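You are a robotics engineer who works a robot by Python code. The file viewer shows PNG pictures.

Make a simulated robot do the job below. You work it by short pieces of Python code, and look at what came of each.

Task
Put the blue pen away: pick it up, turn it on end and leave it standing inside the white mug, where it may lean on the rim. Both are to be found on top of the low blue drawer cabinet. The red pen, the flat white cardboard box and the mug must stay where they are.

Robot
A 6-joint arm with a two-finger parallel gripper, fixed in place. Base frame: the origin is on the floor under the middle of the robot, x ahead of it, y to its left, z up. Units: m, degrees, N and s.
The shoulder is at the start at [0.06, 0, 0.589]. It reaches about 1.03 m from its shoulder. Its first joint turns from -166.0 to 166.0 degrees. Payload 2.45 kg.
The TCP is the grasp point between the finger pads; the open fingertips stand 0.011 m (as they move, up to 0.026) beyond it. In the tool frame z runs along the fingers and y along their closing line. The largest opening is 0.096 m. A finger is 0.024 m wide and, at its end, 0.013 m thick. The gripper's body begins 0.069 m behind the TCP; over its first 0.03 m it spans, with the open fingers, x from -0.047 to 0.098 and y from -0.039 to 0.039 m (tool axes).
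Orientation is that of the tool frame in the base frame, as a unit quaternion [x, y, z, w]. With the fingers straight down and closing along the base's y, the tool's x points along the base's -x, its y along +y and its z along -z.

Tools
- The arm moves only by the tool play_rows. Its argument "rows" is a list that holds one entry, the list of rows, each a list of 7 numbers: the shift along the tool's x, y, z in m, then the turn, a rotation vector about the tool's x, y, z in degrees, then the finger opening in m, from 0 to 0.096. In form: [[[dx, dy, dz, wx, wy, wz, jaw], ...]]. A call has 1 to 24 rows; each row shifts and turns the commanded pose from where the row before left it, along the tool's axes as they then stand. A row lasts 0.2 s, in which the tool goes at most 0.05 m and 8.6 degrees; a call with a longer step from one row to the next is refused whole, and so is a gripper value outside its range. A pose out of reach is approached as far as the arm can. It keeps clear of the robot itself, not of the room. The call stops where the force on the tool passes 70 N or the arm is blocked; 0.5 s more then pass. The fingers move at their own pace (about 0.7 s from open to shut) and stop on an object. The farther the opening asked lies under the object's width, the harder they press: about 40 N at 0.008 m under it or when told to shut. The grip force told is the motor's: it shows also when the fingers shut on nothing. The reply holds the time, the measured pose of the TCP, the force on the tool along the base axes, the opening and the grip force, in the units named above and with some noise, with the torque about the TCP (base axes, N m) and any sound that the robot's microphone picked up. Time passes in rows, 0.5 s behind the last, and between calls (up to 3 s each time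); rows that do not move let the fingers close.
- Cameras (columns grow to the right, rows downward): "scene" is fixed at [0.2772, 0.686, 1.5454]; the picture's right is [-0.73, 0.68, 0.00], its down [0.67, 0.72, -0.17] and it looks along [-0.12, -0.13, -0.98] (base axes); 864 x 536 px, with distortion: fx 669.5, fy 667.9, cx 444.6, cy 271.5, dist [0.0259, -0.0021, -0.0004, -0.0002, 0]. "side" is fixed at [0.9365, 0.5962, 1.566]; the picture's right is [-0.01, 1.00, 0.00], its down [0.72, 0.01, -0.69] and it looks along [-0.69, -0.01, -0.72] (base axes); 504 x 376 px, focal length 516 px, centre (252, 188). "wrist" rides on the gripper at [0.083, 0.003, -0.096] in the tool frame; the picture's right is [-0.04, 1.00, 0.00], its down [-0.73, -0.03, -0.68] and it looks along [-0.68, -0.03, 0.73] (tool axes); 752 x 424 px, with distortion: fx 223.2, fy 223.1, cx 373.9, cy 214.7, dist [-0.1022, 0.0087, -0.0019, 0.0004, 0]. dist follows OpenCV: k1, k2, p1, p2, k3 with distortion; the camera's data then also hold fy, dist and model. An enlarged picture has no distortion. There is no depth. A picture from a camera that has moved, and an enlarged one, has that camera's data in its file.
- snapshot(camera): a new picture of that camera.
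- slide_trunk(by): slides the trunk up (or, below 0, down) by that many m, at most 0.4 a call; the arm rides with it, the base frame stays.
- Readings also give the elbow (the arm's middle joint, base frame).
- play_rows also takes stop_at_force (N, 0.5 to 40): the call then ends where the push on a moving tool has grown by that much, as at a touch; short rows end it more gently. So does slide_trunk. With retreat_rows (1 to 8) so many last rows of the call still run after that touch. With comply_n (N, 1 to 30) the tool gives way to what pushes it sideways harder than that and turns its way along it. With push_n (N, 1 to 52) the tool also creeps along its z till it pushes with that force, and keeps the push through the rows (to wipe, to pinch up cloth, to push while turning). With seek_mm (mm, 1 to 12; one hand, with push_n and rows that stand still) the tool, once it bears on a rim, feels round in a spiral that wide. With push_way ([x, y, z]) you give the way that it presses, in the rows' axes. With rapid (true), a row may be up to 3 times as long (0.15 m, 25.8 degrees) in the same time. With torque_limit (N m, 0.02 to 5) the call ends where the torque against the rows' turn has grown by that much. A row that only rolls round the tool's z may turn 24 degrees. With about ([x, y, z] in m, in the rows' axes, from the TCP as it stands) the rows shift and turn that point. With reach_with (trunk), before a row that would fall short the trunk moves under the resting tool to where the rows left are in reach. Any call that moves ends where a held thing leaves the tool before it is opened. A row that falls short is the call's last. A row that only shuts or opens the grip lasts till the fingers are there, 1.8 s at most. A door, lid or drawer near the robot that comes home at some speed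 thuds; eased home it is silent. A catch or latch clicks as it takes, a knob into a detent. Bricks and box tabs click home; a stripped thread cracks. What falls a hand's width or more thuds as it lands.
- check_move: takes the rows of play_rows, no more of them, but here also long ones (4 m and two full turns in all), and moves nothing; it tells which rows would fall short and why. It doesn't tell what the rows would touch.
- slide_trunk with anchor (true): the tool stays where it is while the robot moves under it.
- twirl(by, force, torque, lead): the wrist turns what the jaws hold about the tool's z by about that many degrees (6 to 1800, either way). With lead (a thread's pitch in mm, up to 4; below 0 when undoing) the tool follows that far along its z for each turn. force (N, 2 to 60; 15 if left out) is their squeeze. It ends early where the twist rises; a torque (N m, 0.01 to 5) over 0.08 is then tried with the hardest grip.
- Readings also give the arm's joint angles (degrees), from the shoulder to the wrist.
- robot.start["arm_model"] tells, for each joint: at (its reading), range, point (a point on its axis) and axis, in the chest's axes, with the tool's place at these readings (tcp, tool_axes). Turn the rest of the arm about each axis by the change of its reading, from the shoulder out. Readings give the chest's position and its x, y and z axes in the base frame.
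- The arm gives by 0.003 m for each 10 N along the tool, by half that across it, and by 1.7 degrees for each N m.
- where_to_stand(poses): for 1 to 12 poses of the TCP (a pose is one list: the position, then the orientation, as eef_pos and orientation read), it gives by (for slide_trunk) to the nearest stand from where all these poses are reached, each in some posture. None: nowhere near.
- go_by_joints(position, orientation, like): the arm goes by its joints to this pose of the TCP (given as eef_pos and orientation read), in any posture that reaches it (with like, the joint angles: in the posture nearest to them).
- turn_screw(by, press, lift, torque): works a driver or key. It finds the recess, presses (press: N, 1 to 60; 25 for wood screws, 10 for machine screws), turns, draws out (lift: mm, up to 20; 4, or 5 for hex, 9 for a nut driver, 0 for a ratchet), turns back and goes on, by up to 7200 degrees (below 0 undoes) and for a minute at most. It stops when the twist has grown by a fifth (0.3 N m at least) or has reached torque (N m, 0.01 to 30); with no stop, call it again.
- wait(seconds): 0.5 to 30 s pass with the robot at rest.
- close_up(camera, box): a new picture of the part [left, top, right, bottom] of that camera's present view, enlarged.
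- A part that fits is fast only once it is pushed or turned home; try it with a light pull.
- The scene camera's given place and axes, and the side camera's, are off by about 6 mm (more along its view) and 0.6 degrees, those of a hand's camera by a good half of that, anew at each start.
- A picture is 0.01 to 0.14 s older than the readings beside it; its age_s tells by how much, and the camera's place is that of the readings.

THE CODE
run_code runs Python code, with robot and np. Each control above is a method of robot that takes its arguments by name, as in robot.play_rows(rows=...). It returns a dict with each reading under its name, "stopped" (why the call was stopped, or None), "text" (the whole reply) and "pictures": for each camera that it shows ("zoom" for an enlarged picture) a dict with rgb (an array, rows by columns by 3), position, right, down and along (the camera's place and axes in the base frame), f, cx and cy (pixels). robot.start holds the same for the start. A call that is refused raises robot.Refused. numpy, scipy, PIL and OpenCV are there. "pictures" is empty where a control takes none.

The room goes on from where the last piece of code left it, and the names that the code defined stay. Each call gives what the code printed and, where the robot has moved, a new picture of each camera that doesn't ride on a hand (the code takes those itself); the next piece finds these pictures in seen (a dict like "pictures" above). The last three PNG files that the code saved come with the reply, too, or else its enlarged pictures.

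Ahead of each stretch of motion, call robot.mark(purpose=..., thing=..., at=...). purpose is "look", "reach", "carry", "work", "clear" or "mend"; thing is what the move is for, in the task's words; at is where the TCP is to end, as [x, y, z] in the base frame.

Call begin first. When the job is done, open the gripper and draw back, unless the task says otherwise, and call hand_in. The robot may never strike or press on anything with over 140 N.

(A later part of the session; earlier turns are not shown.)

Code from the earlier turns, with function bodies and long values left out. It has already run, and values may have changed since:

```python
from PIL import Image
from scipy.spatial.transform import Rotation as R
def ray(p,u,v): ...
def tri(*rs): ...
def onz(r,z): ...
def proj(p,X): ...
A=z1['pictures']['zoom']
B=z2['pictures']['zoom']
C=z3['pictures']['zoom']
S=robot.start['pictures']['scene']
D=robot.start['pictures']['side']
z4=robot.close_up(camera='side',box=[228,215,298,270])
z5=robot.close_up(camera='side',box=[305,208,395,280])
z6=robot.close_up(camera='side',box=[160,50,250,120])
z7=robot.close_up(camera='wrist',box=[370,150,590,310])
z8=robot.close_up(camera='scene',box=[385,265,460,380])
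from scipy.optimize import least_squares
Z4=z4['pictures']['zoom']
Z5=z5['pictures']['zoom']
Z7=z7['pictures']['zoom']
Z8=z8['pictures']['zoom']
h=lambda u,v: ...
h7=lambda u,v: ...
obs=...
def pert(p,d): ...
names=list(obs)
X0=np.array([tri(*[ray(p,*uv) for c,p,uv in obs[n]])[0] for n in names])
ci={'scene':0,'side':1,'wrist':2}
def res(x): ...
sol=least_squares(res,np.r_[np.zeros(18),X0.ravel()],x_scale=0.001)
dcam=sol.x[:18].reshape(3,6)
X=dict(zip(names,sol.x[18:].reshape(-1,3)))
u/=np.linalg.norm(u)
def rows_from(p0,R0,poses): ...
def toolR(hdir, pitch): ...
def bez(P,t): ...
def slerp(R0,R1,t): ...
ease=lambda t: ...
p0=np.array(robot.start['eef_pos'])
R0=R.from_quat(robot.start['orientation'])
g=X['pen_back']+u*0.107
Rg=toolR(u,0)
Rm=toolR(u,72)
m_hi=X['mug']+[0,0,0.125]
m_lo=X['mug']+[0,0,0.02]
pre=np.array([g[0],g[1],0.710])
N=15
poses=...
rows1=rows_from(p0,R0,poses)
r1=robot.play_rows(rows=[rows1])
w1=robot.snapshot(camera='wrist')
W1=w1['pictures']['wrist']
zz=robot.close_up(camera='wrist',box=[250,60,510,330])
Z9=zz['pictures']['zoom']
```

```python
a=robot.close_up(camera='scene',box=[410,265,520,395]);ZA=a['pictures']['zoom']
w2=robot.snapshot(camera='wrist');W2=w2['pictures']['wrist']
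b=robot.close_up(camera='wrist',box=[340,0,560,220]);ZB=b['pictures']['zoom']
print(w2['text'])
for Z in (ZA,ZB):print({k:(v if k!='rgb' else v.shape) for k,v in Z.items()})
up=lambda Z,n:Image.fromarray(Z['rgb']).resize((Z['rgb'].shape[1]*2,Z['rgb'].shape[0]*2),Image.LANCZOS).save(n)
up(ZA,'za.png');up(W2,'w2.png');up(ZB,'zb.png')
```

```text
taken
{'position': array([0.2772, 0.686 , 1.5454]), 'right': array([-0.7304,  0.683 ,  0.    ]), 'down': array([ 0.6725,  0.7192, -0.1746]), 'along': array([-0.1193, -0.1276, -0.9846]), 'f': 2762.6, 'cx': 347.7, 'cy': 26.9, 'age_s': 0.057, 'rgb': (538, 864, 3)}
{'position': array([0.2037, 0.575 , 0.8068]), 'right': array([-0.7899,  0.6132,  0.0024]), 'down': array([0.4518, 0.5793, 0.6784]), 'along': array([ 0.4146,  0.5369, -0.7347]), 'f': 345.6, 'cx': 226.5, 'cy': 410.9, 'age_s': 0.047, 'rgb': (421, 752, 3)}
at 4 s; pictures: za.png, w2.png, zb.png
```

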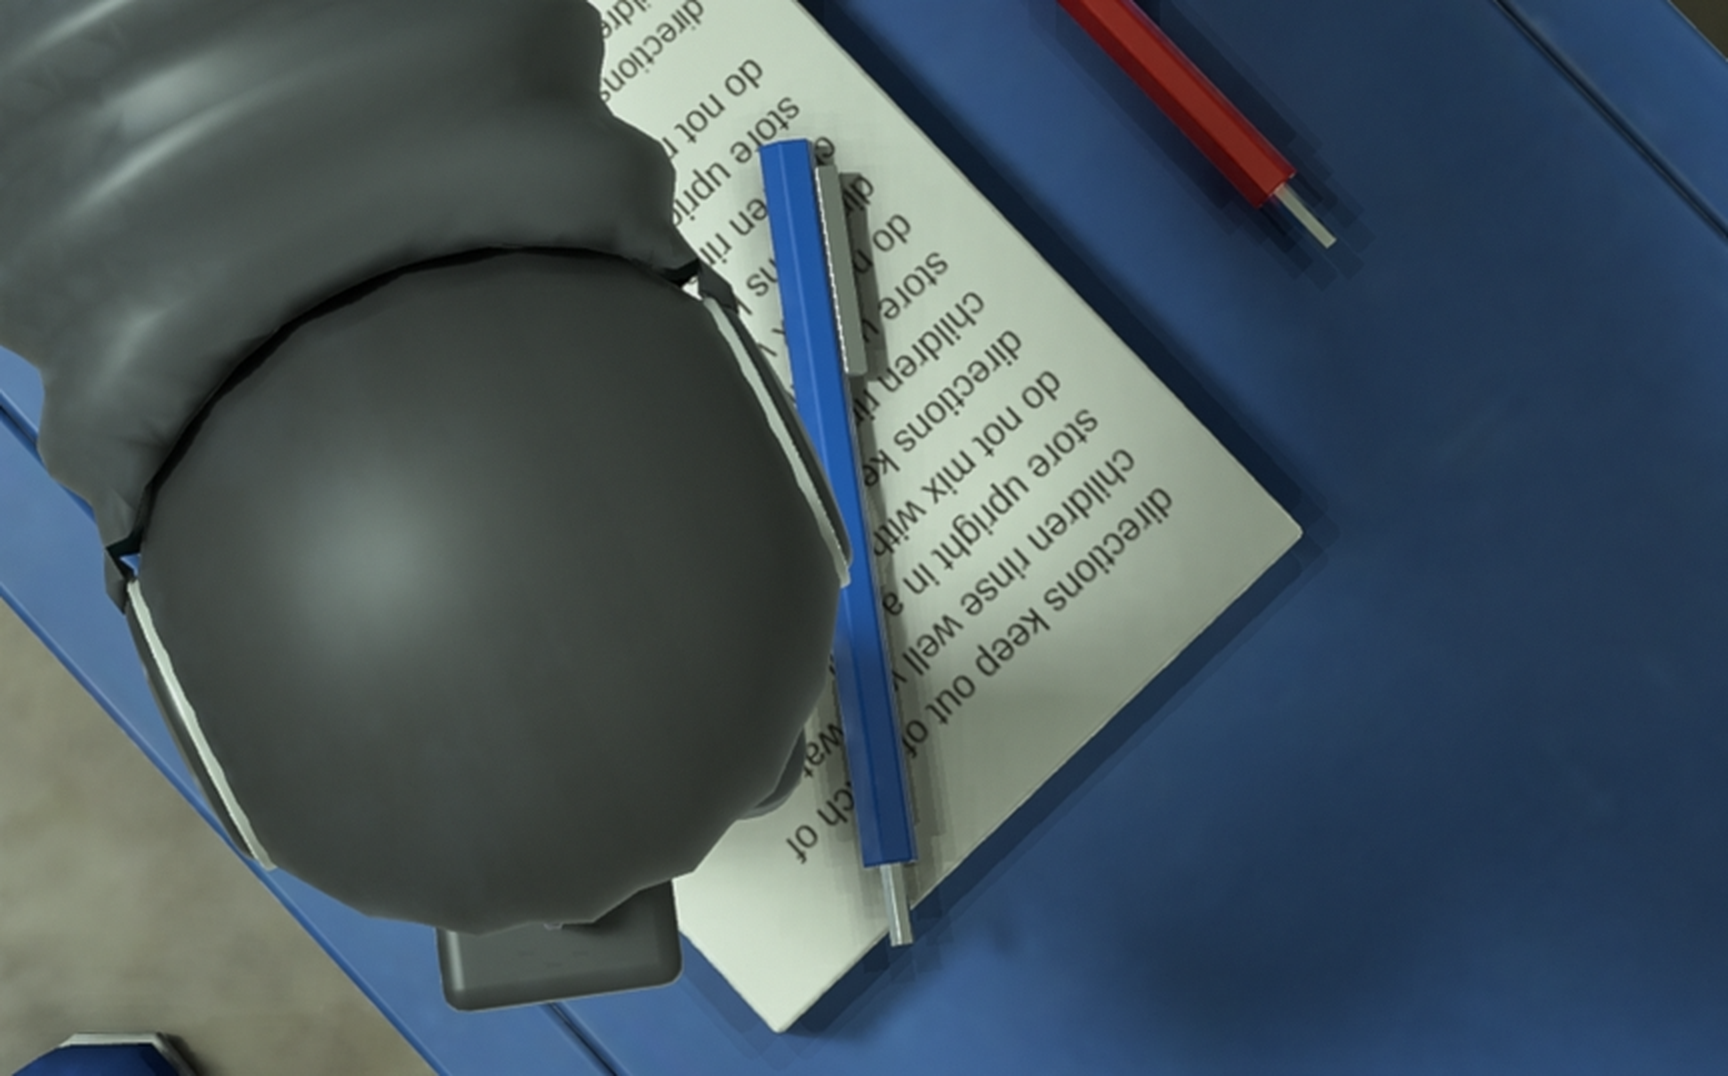

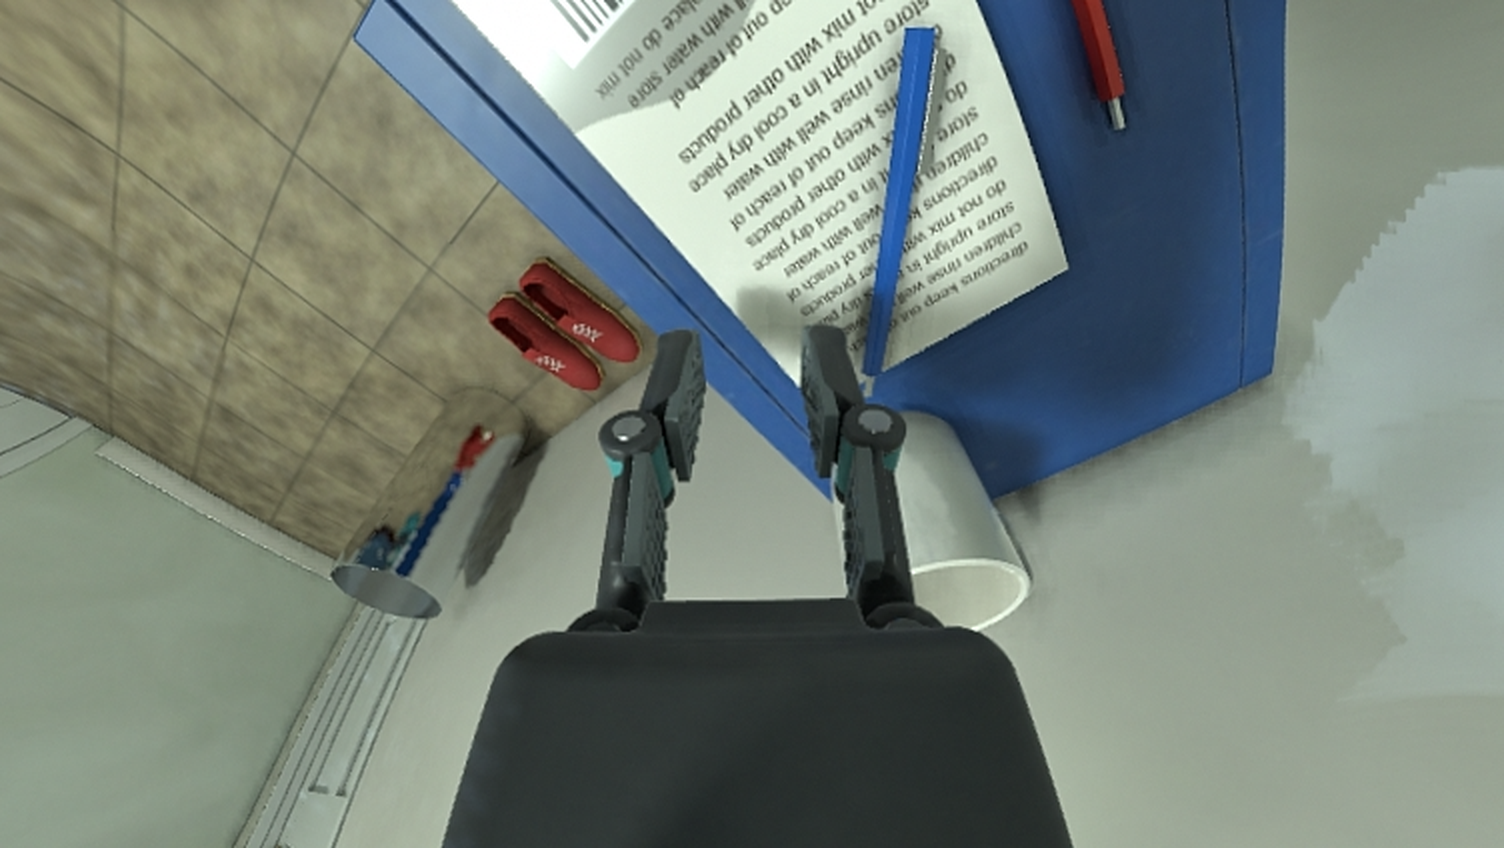

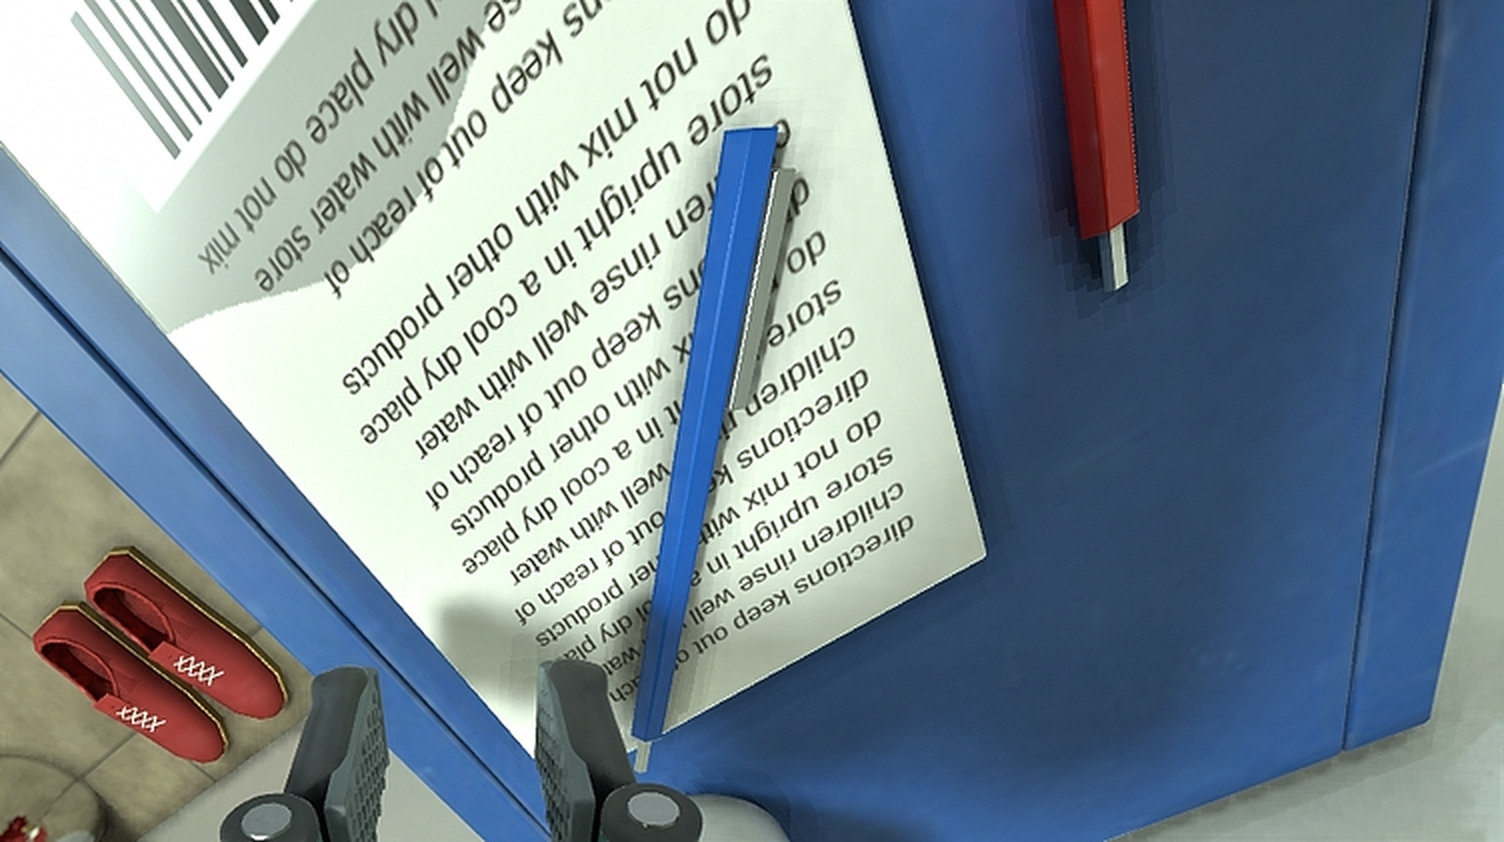

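```python
p1=np.array(r1['eef_pos']);R1=R.from_quat(r1['orientation'])
hb=lambda u,v:((u+.5)/2-.5,(v+.5)/2-.5)
obs['box4']+=[('wrist1',ZB,hb(987,556)),('scene',ZA,h(1302,533))]
obs['box3']+=[('scene',ZA,h(781,1032))]
obs['c2']+=[('wrist1',W2,h(355,38))]
obs['c4']+=[('wrist1',W2,h(1272,373))]
obs['lab']=[('scene',Z8,h(492,301)),('wrist1',ZB,hb(158,212)),('wrist',Z7,h7(374,563)),('side',Z4,h(77,484))]
obs['grey']=[('scene',Z8,h(482,424)),('wrist1',ZB,hb(167,333)),('wrist',Z7,h7(396,577)),('side',Z4,h(150,555))]
obs['red_tip']=[('scene',ZA,h(1330,243)),('wrist1',ZB,hb(1116,288)),('side',B,(230,116))]
obs['n_back']=[('scene',ZA,h(786,143)),('wrist1',ZB,hb(751,128))]
obs['n_end']=[('scene',ZA,h(890,863)),('wrist1',ZB,hb(647,738))]
obs['n_tip']=[('scene',ZA,h(902,944)),('wrist1',ZB,hb(641,771))]
names=list(obs)
X0=np.array([tri(*[ray(p,*uv) for c,p,uv in obs[n]])[0] for n in names])
def wcam(p,d,Rt):return pert(p,np.r_[Rt.apply(d[:3]),Rt.apply(d[3:])])
def cam(c,p,d):
    if c=='wrist':return wcam(p,d[2],R0)
    if c=='wrist1':return wcam(p,d[2],R1)
    return pert(p,d[ci[c]])
def res(x,verbose=False):
    d=x[:18].reshape(3,6);X=dict(zip(names,x[18:].reshape(-1,3)));r=[]
    for n in names:
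        for c,p,uv in obs[n]:
            q=cam(c,p,d);dist=np.linalg.norm(X[n]-q['position'])
            e=(proj(q,X[n])[0]-uv)/p['f']*dist
            if verbose and np.abs(e).max()>0.001:print(n,c,e)
            r+=list(e/0.0008)
    for i,(sp,sr) in enumerate([(.005,.4),(.005,.4),(.0025,.25)]):
        r+=list(d[i,:3]/sp)+list(np.degrees(d[i,3:])/sr)
    for g_ in(['box1','box2','box3','box4','lab','grey'],['c1','c2','c3','c4'],['pen_back','pen_end','pen_tip','n_back','n_end','n_tip']):
        zs=np.array([X[n][2] for n in g_]);r+=list((zs-zs.mean())/0.0003)
    r.append((X['pen_back'][2]-X['box1'][2]-0.0042)/0.0005)
    # fingertips (near corners of the pads) in the wrist picture
    q=cam('wrist1',Z9,d)
    for sy,uv in((-1,hb(660,345)),(1,hb(812,338))):
        P=p1+R1.apply([0.011,sy*0.0162,0.0255]);e=(proj(q,P)[0]-uv)/Z9['f']*0.14
        if verbose:print('tip',e)
        r+=[e[0]/0.0006,e[1]/0.0015]
    return np.array(r)
sol=least_squares(res,np.r_[np.zeros(18),X0.ravel()],x_scale=0.001)
res(sol.x,True)
dcam=sol.x[:18].reshape(3,6);X=dict(zip(names,sol.x[18:].reshape(-1,3)))
print(sol.cost,dcam[:,:3],np.degrees(dcam[:,3:]))
sd=np.sqrt(np.diag(np.linalg.inv(sol.jac.T@sol.jac)))[18:].reshape(-1,3)
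for n,s in zip(names,sd):print(n,X[n],s)
u=X['n_end']-X['n_back'];print(np.linalg.norm(u),np.degrees(np.arctan2(u[1],u[0])),np.linalg.norm(X['n_tip']-X['n_back']))
u[2]=0;u/=np.linalg.norm(u)
# mug radii
Cc=pert(C,dcam[0])
for uv in[(195,270),(531,270),(363,98),(363,443),(212,270),(515,270)]:
    print(np.linalg.norm((onz(ray(Cc,*uv),X['mug'][2])-X['mug'])))
```

```text
c4 wrist1 [-0.0012 -0.0008]
n_end wrist1 [ 0.0001 -0.0011]
tip [-0.0001  0.0013]
tip [-0.0008  0.0017]
26.28346484202102 [[-0.0024  0.0066  0.0117]
 [ 0.0013  0.0036  0.0012]
 [-0.0009 -0.0023 -0.0002]] [[ 0.2326  0.1019  0.0308]
 [ 0.0675 -0.0871  0.1788]
 [-0.1074 -0.0038 -0.1234]]
pen_back [0.1947 0.5544 0.6469] [0.001  0.0008 0.0017]
pen_end [0.2642 0.6531 0.6472] [0.0009 0.0009 0.0017]
pen_tip [0.2715 0.6634 0.6472] [0.0009 0.001  0.0017]
box1 [0.1445 0.5054 0.6421] [0.0011 0.0008 0.0017]
box2 [0.2631 0.506  0.642 ] [0.0011 0.0009 0.0017]
box3 [0.263  0.7054 0.6421] [0.0008 0.0009 0.0017]
box4 [0.1441 0.705  0.6422] [0.0006 0.0007 0.0017]
c1 [0.0316 0.4757 0.6162] [0.0011 0.0008 0.0017]
c2 [0.3084 0.4768 0.6162] [0.0011 0.001  0.0017]
c3 [0.3053 0.8763 0.6162] [0.0009 0.0012 0.0017]
c4 [0.0301 0.875  0.6163] [0.0005 0.0007 0.0017]
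mug [0.2548 0.7873 0.7147] [0.0008 0.0009 0.0018]
red_back [0.103  0.5406 0.622 ] [0.001  0.0007 0.0019]
lab [0.2495 0.5458 0.6423] [0.0009 0.0008 0.0017]
grey [0.2629 0.5578 0.6421] [0.0009 0.0008 0.0017]
red_tip [0.1039 0.6737 0.6226] [0.0009 0.0008 0.0021]
n_back [0.1628 0.5994 0.6471] [0.0008 0.0007 0.0017]
n_end [0.232  0.6984 0.6472] [0.0008 0.001  0.0017]
n_tip [0.2392 0.7088 0.6472] [0.0008 0.001  0.0017]
0.12083291013121726 55.04650720917417 0.1334834477918726
0.04293998251436663
0.041224968369232465
0.04204203327354458
0.04208451345891062
0.038683446842199355
0.037215724256509944
at 4 s; pictures: none, as the robot has not moved
```

```python
sg=0.111
g=X['n_back']+u*sg; zbox=X['box1'][2]; g[2]=zbox+0.0265
Rg=toolR(u,0)
low=g+[0,0,0.009]
N=7
pc,Rc=pre.copy(),toolR(np.array([np.cos(np.radians(54.644)),np.sin(np.radians(54.644)),0]),0)
poses=[(bez([pc,0.3*pc+0.7*np.r_[g[:2],pc[2]],np.r_[g[:2],0.705],low],ease(k/N)),slerp(Rc,Rg,ease(k/N)),0.032) for k in range(1,N+1)]
print(np.array([p[0] for p in poses]))
rows2=rows_from(pc,Rc,poses)
print(robot.check_move(rows=[rows2+[[0,0,0.012,0,0,0,0.032]]])['text'])
robot.mark(purpose='reach',thing='blue pen',at=[float(v) for v in g])
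r2=robot.play_rows(rows=[rows2],stop_at_force=None) if False else robot.play_rows(rows=[rows2])
print(r2['text'])
b=robot.close_up(camera='wrist',box=[270,0,490,230]);ZC=b['pictures']['zoom']
print({k:(v if k!='rgb' else v.shape) for k,v in ZC.items()})
up(ZC,'zc.png')
c=robot.close_up(camera='side',box=[230,170,340,270]);ZD=c['pictures']['zoom'];up(ZD,'zd.png')
```

```text
[[0.2524 0.6451 0.71  ]
 [0.2451 0.6578 0.7094]
 [0.2368 0.6723 0.7067]
 [0.2305 0.6832 0.7004]
 [0.2273 0.6887 0.6908]
 [0.2264 0.6903 0.6815]
 [0.2264 0.6904 0.6776]]
every row is in reach
t: 5.4
eef_pos: [0.2272, 0.6917, 0.6771]
orientation: [-0.462, 0.887, -0.001, -0.001]
force: [0.2, 0.0, -0.1]
moment: [-0.01, -0.04, 0.0]
gripper_width: 0.0323
finger_force: 0.1
joint angles: [-76.5, 46.4, 0.0, 41.6, 0.1, 92.0, 21.5]
elbow: [0.1384, 0.3191, 0.8443]
joints allow a turn about the tool's z of: [150.0, -190.0]
trunk travel left (down, up): [-0.124, 0.026]
chest position: [-0.0006, 0.0003, 0.5891]
chest axes: [[1.0, 0.0, 0.0], [0.0, 1.0, -0.0005], [0.0, 0.0005, 1.0]]
{'position': array([0.1756, 0.6247, 0.7741]), 'right': array([-0.7943,  0.6075,  0.0003]), 'down': array([0.4463, 0.5832, 0.6788]), 'along': array([ 0.4122,  0.5392, -0.7344]), 'f': 356.1, 'cx': 364.2, 'cy': 395.3, 'age_s': 0.044, 'rgb': (421, 752, 3)}
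at 5 s; pictures: scene, side, zc.png, zd.png
```

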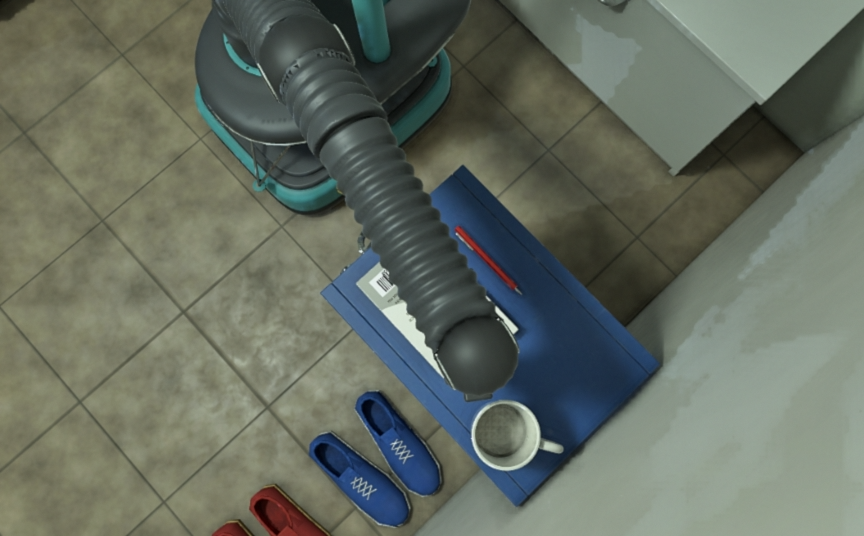

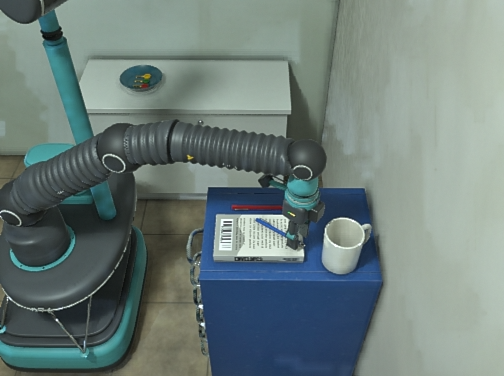

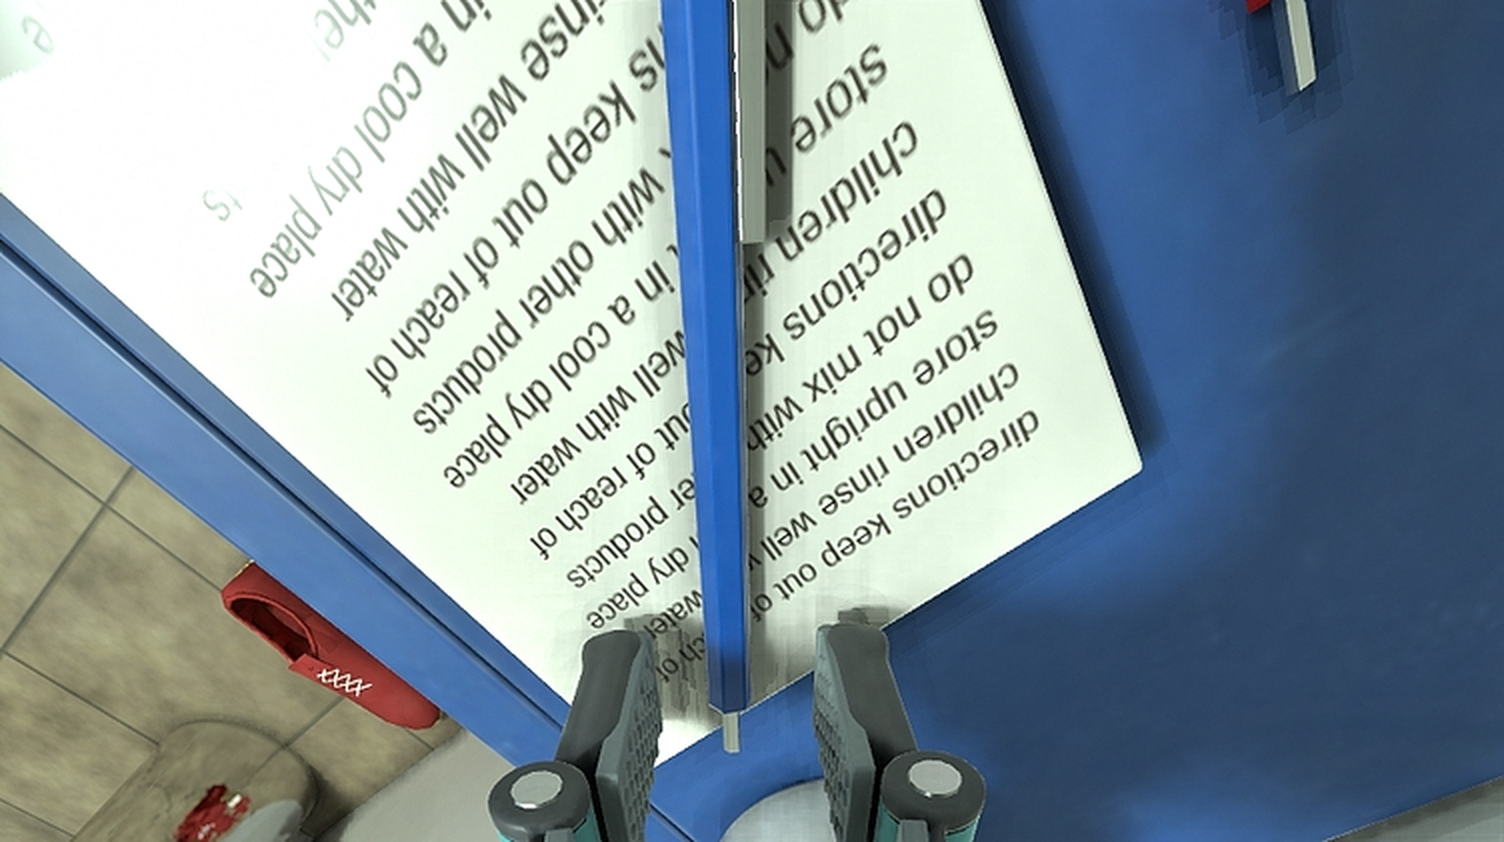

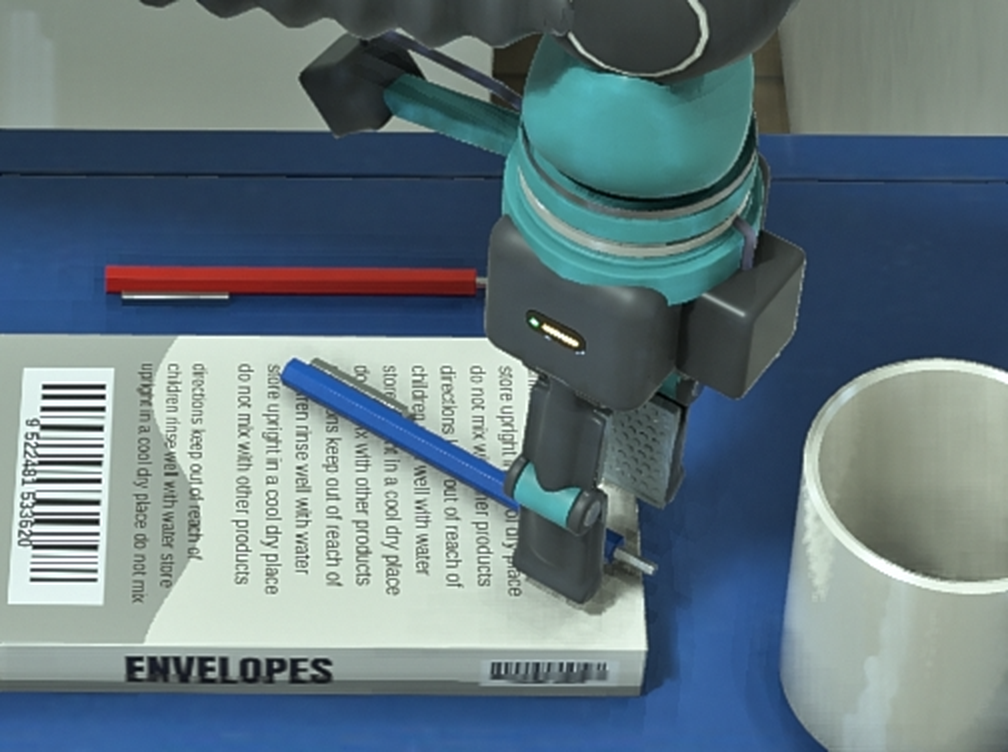

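```python
p2=np.array(r2['eef_pos']);R2=R.from_quat(r2['orientation'])
q=wcam(ZC,dcam[2],R2)
for n,uv in(('end',hb(730,710)),('tip',hb(731,750)),('mid',hb(700,0))):
    P=onz(ray(q,*uv),X['n_end'][2]);print(n,P,R2.inv().apply(P-p2))
print('box4',tri(ray(q,*hb(1142,467)),ray(wcam(ZB,dcam[2],R1),*hb(987,556))),onz(ray(q,*hb(1142,467)),zbox))
r3=robot.play_rows(rows=[[[0.0003,-0.0002,0.003,0,0,0,0.032]]*2+[[0,0,0.002,0,0,0,0.032]]*4],stop_at_force=2.5)
print(r3['text'])
```

```text
end [0.234  0.6986 0.6472] [-0.0096 -0.0016  0.0298]
tip [0.2407 0.7078 0.6472] [-0.021  -0.0018  0.0298]
mid [0.1734 0.6129 0.6472] [ 0.0953 -0.0011  0.0301]
box4 (array([0.1478, 0.6981, 0.6512]), [0.000166547700858706, 0.00016654770085871957]) [0.1457 0.7037 0.6421]
t: 6.8
eef_pos: [0.2254, 0.6905, 0.6711]
orientation: [-0.462, 0.887, 0.0, 0.0]
force: [-0.4, 0.3, 0.7]
moment: [0.01, 0.02, 0.02]
gripper_width: 0.0323
finger_force: 0.0
joint angles: [-76.5, 45.9, 0.0, 43.6, 0.0, 90.5, 21.5]
elbow: [0.1363, 0.3172, 0.8483]
joints allow a turn about the tool's z of: [150.0, -190.0]
trunk travel left (down, up): [-0.124, 0.026]
chest position: [-0.0006, 0.0003, 0.5891]
chest axes: [[1.0, 0.0, 0.0], [0.0, 1.0, -0.0004], [0.0, 0.0004, 1.0]]
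stopped in row 5: the force on the tool changed by as much as was asked; the commanded pose now lies on the row's line, as far along as the tool got
at 7 s; pictures: scene, side
```

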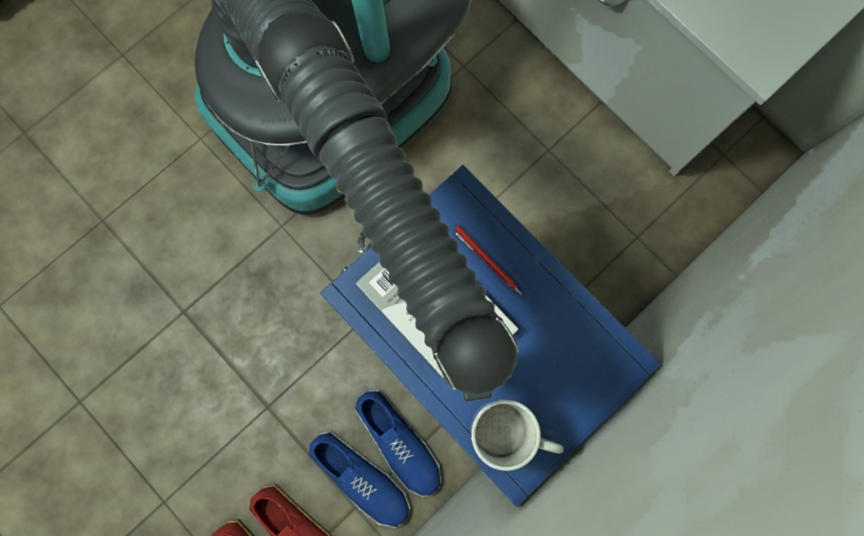

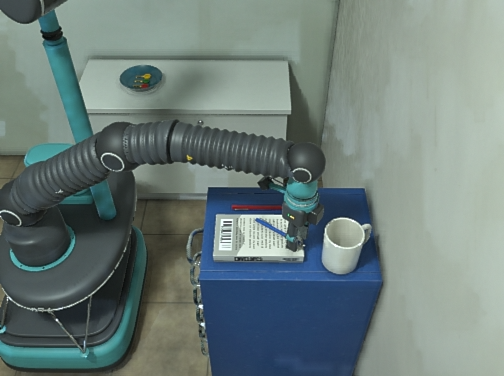

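```python
p3=np.array(r3['eef_pos']);R3=R.from_quat(r3['orientation'])
b=robot.close_up(camera='wrist',box=[310,130,440,220]);ZE=b['pictures']['zoom'];up(ZE,'ze.png')
c=robot.close_up(camera='side',box=[260,215,330,268]);ZF=c['pictures']['zoom'];up(ZF,'zf.png')
b=robot.close_up(camera='wrist',box=[270,0,490,230]);ZG=b['pictures']['zoom'];up(ZG,'zg.png')
for Z in(ZE,ZF,ZG):print({k:(v if k!='rgb' else v.shape) for k,v in Z.items()})
qs=pert(ZF,dcam[1])
for xx in(0.012,-0.012):
    for yy in(-0.016,-0.029):print(xx,yy,proj(qs,p3+R3.apply([xx,yy,0.026]))*2+.5)
```

```text
{'position': array([0.1753, 0.6254, 0.7663]), 'right': array([-0.7962,  0.6051,  0.0003]), 'down': array([0.4449, 0.5849, 0.6782]), 'along': array([ 0.4102,  0.54  , -0.7348]), 'f': 1020.9, 'cx': 370.9, 'cy': 396.1, 'age_s': 0.053, 'rgb': (421, 752, 3)}
{'position': array([0.9365, 0.5962, 1.566 ]), 'right': array([-0.0111,  0.9999,  0.    ]), 'down': array([ 0.7233,  0.008 , -0.6905]), 'along': array([-0.6904, -0.0077, -0.7233]), 'f': 3664.4, 'cx': -53.1, 'cy': -191.5, 'age_s': 0.076, 'rgb': (376, 504, 3)}
{'position': array([0.1753, 0.6254, 0.7663]), 'right': array([-0.7962,  0.6051,  0.0003]), 'down': array([0.4449, 0.5849, 0.6782]), 'along': array([ 0.4102,  0.54  , -0.7348]), 'f': 356.1, 'cx': 364.2, 'cy': 395.3, 'age_s': 0.053, 'rgb': (421, 752, 3)}
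0.012 -0.016 [[406.3865 411.5749]]
0.012 -0.029 [[361.0514 465.3955]]
-0.012 -0.016 [[535.3822 483.4852]]
-0.012 -0.029 [[490.4874 538.2231]]
at 7 s; pictures: ze.png, zf.png, zg.png
```

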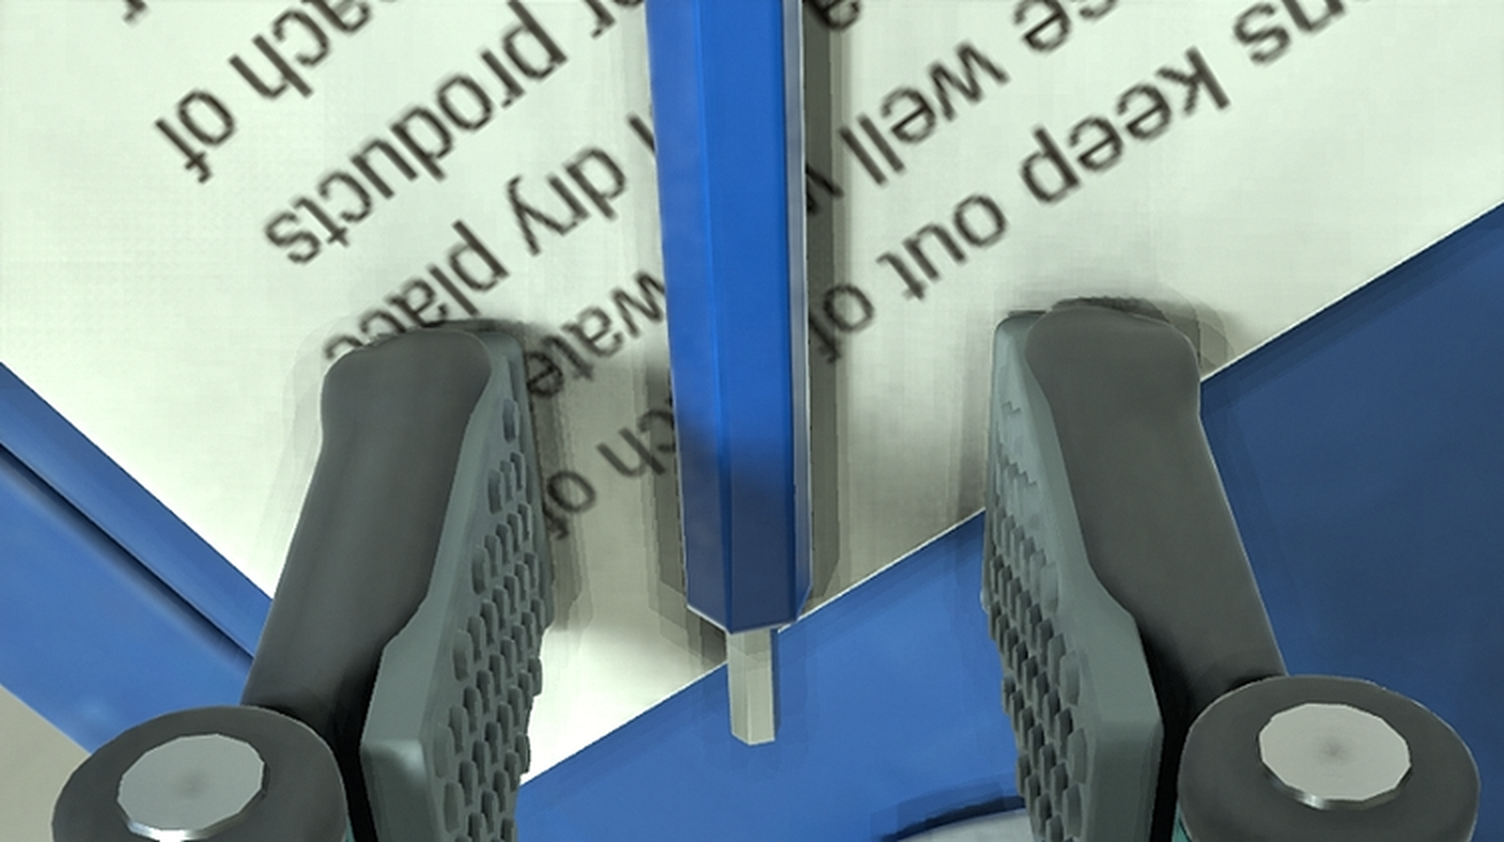

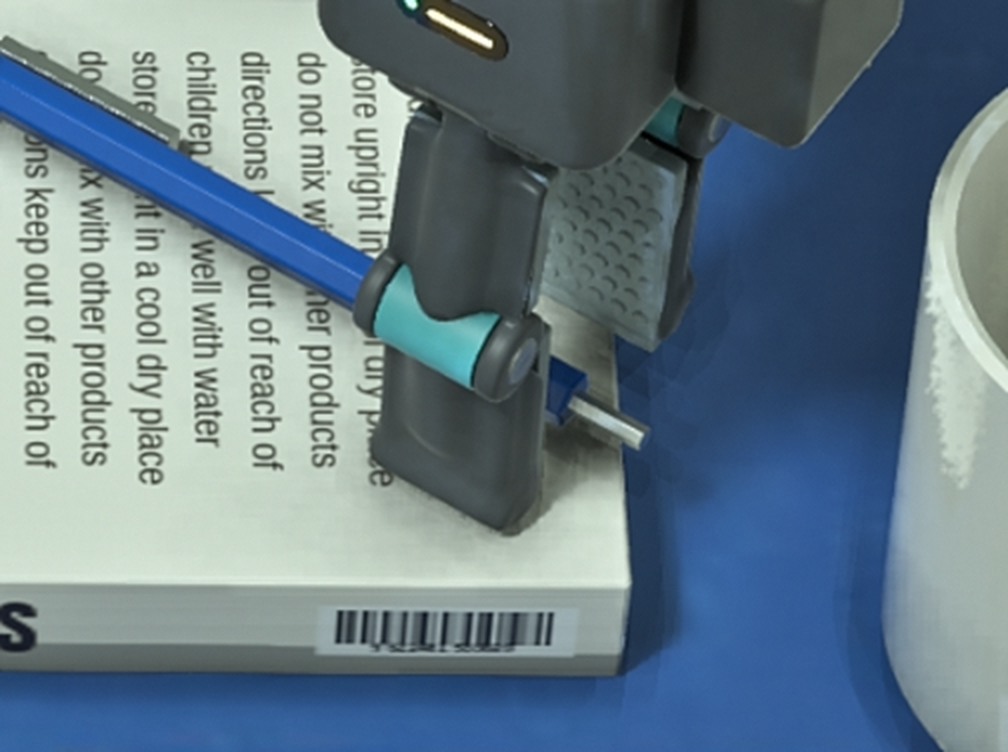

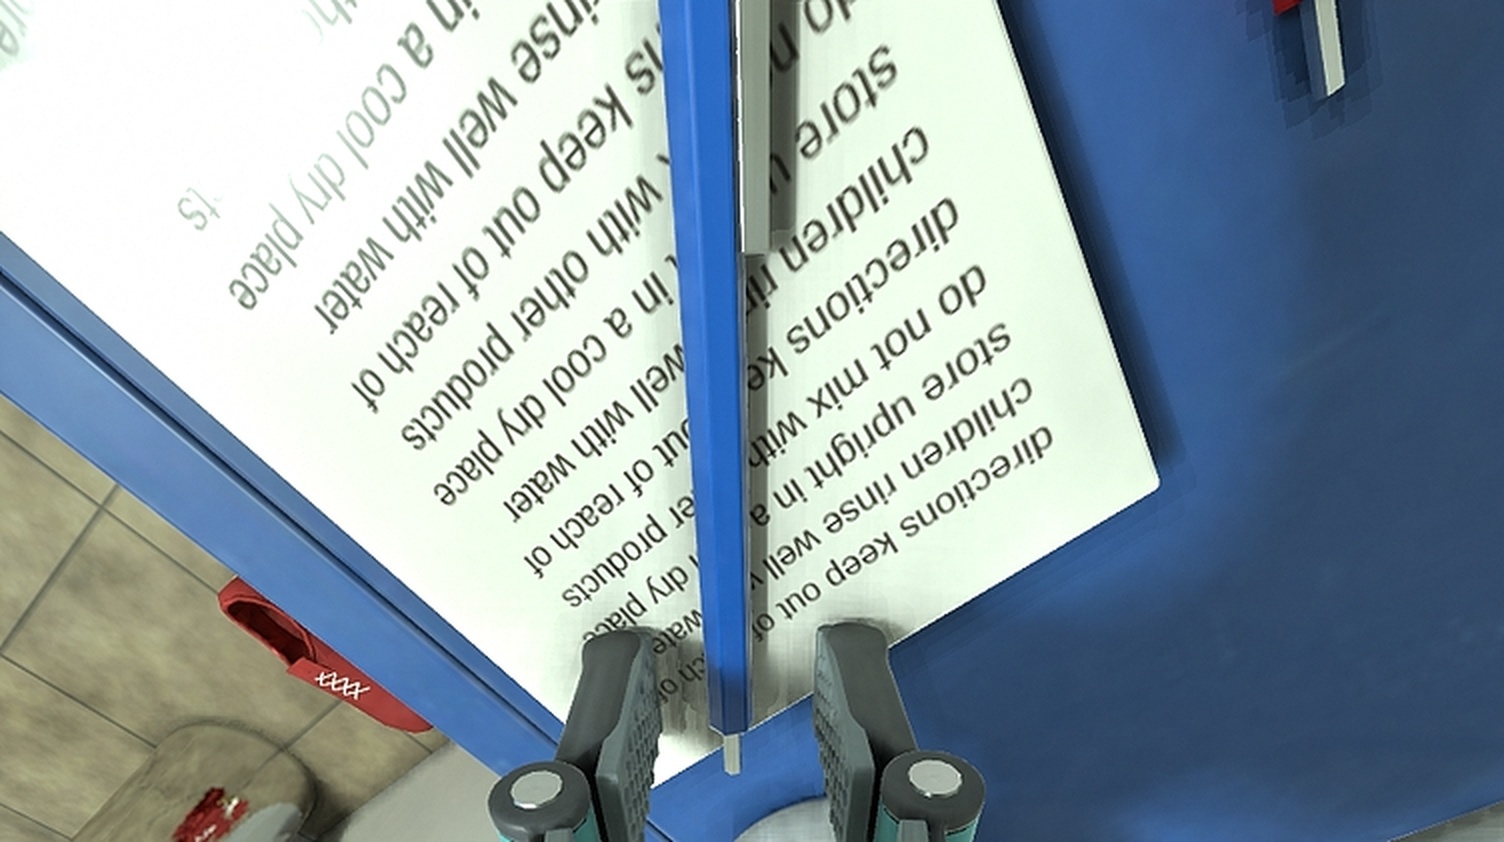

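```python
r4=robot.play_rows(rows=[[[0,-0.0005,-0.0005,0,0,0,0.002],[0,0,0,0,0,0,0.002]]])
print(r4['text'])
b=robot.close_up(camera='wrist',box=[310,130,440,220]);ZE2=b['pictures']['zoom'];up(ZE2,'ze.png')
c=robot.close_up(camera='side',box=[240,205,330,273]);ZF2=c['pictures']['zoom'];up(ZF2,'zf.png')
b=robot.close_up(camera='wrist',box=[270,0,490,230]);ZG2=b['pictures']['zoom'];up(ZG2,'zg.png')
```

```text
t: 8.2
eef_pos: [0.2276, 0.6905, 0.6712]
orientation: [-0.462, 0.887, -0.001, -0.001]
force: [-0.1, -0.7, 0.5]
moment: [0.01, 0.03, -0.02]
gripper_width: 0.0095
finger_force: 29.9
joint angles: [-76.4, 45.9, 0.0, 43.5, 0.0, 90.7, 21.4]
elbow: [0.1353, 0.3166, 0.851]
joints allow a turn about the tool's z of: [150.0, -190.0]
trunk travel left (down, up): [-0.124, 0.026]
chest position: [-0.0006, 0.0003, 0.5891]
chest axes: [[1.0, 0.0, 0.0], [0.0, 1.0, -0.0005], [0.0, 0.0005, 1.0]]
at 8 s; pictures: scene, side, ze.png, zf.png, zg.png
```

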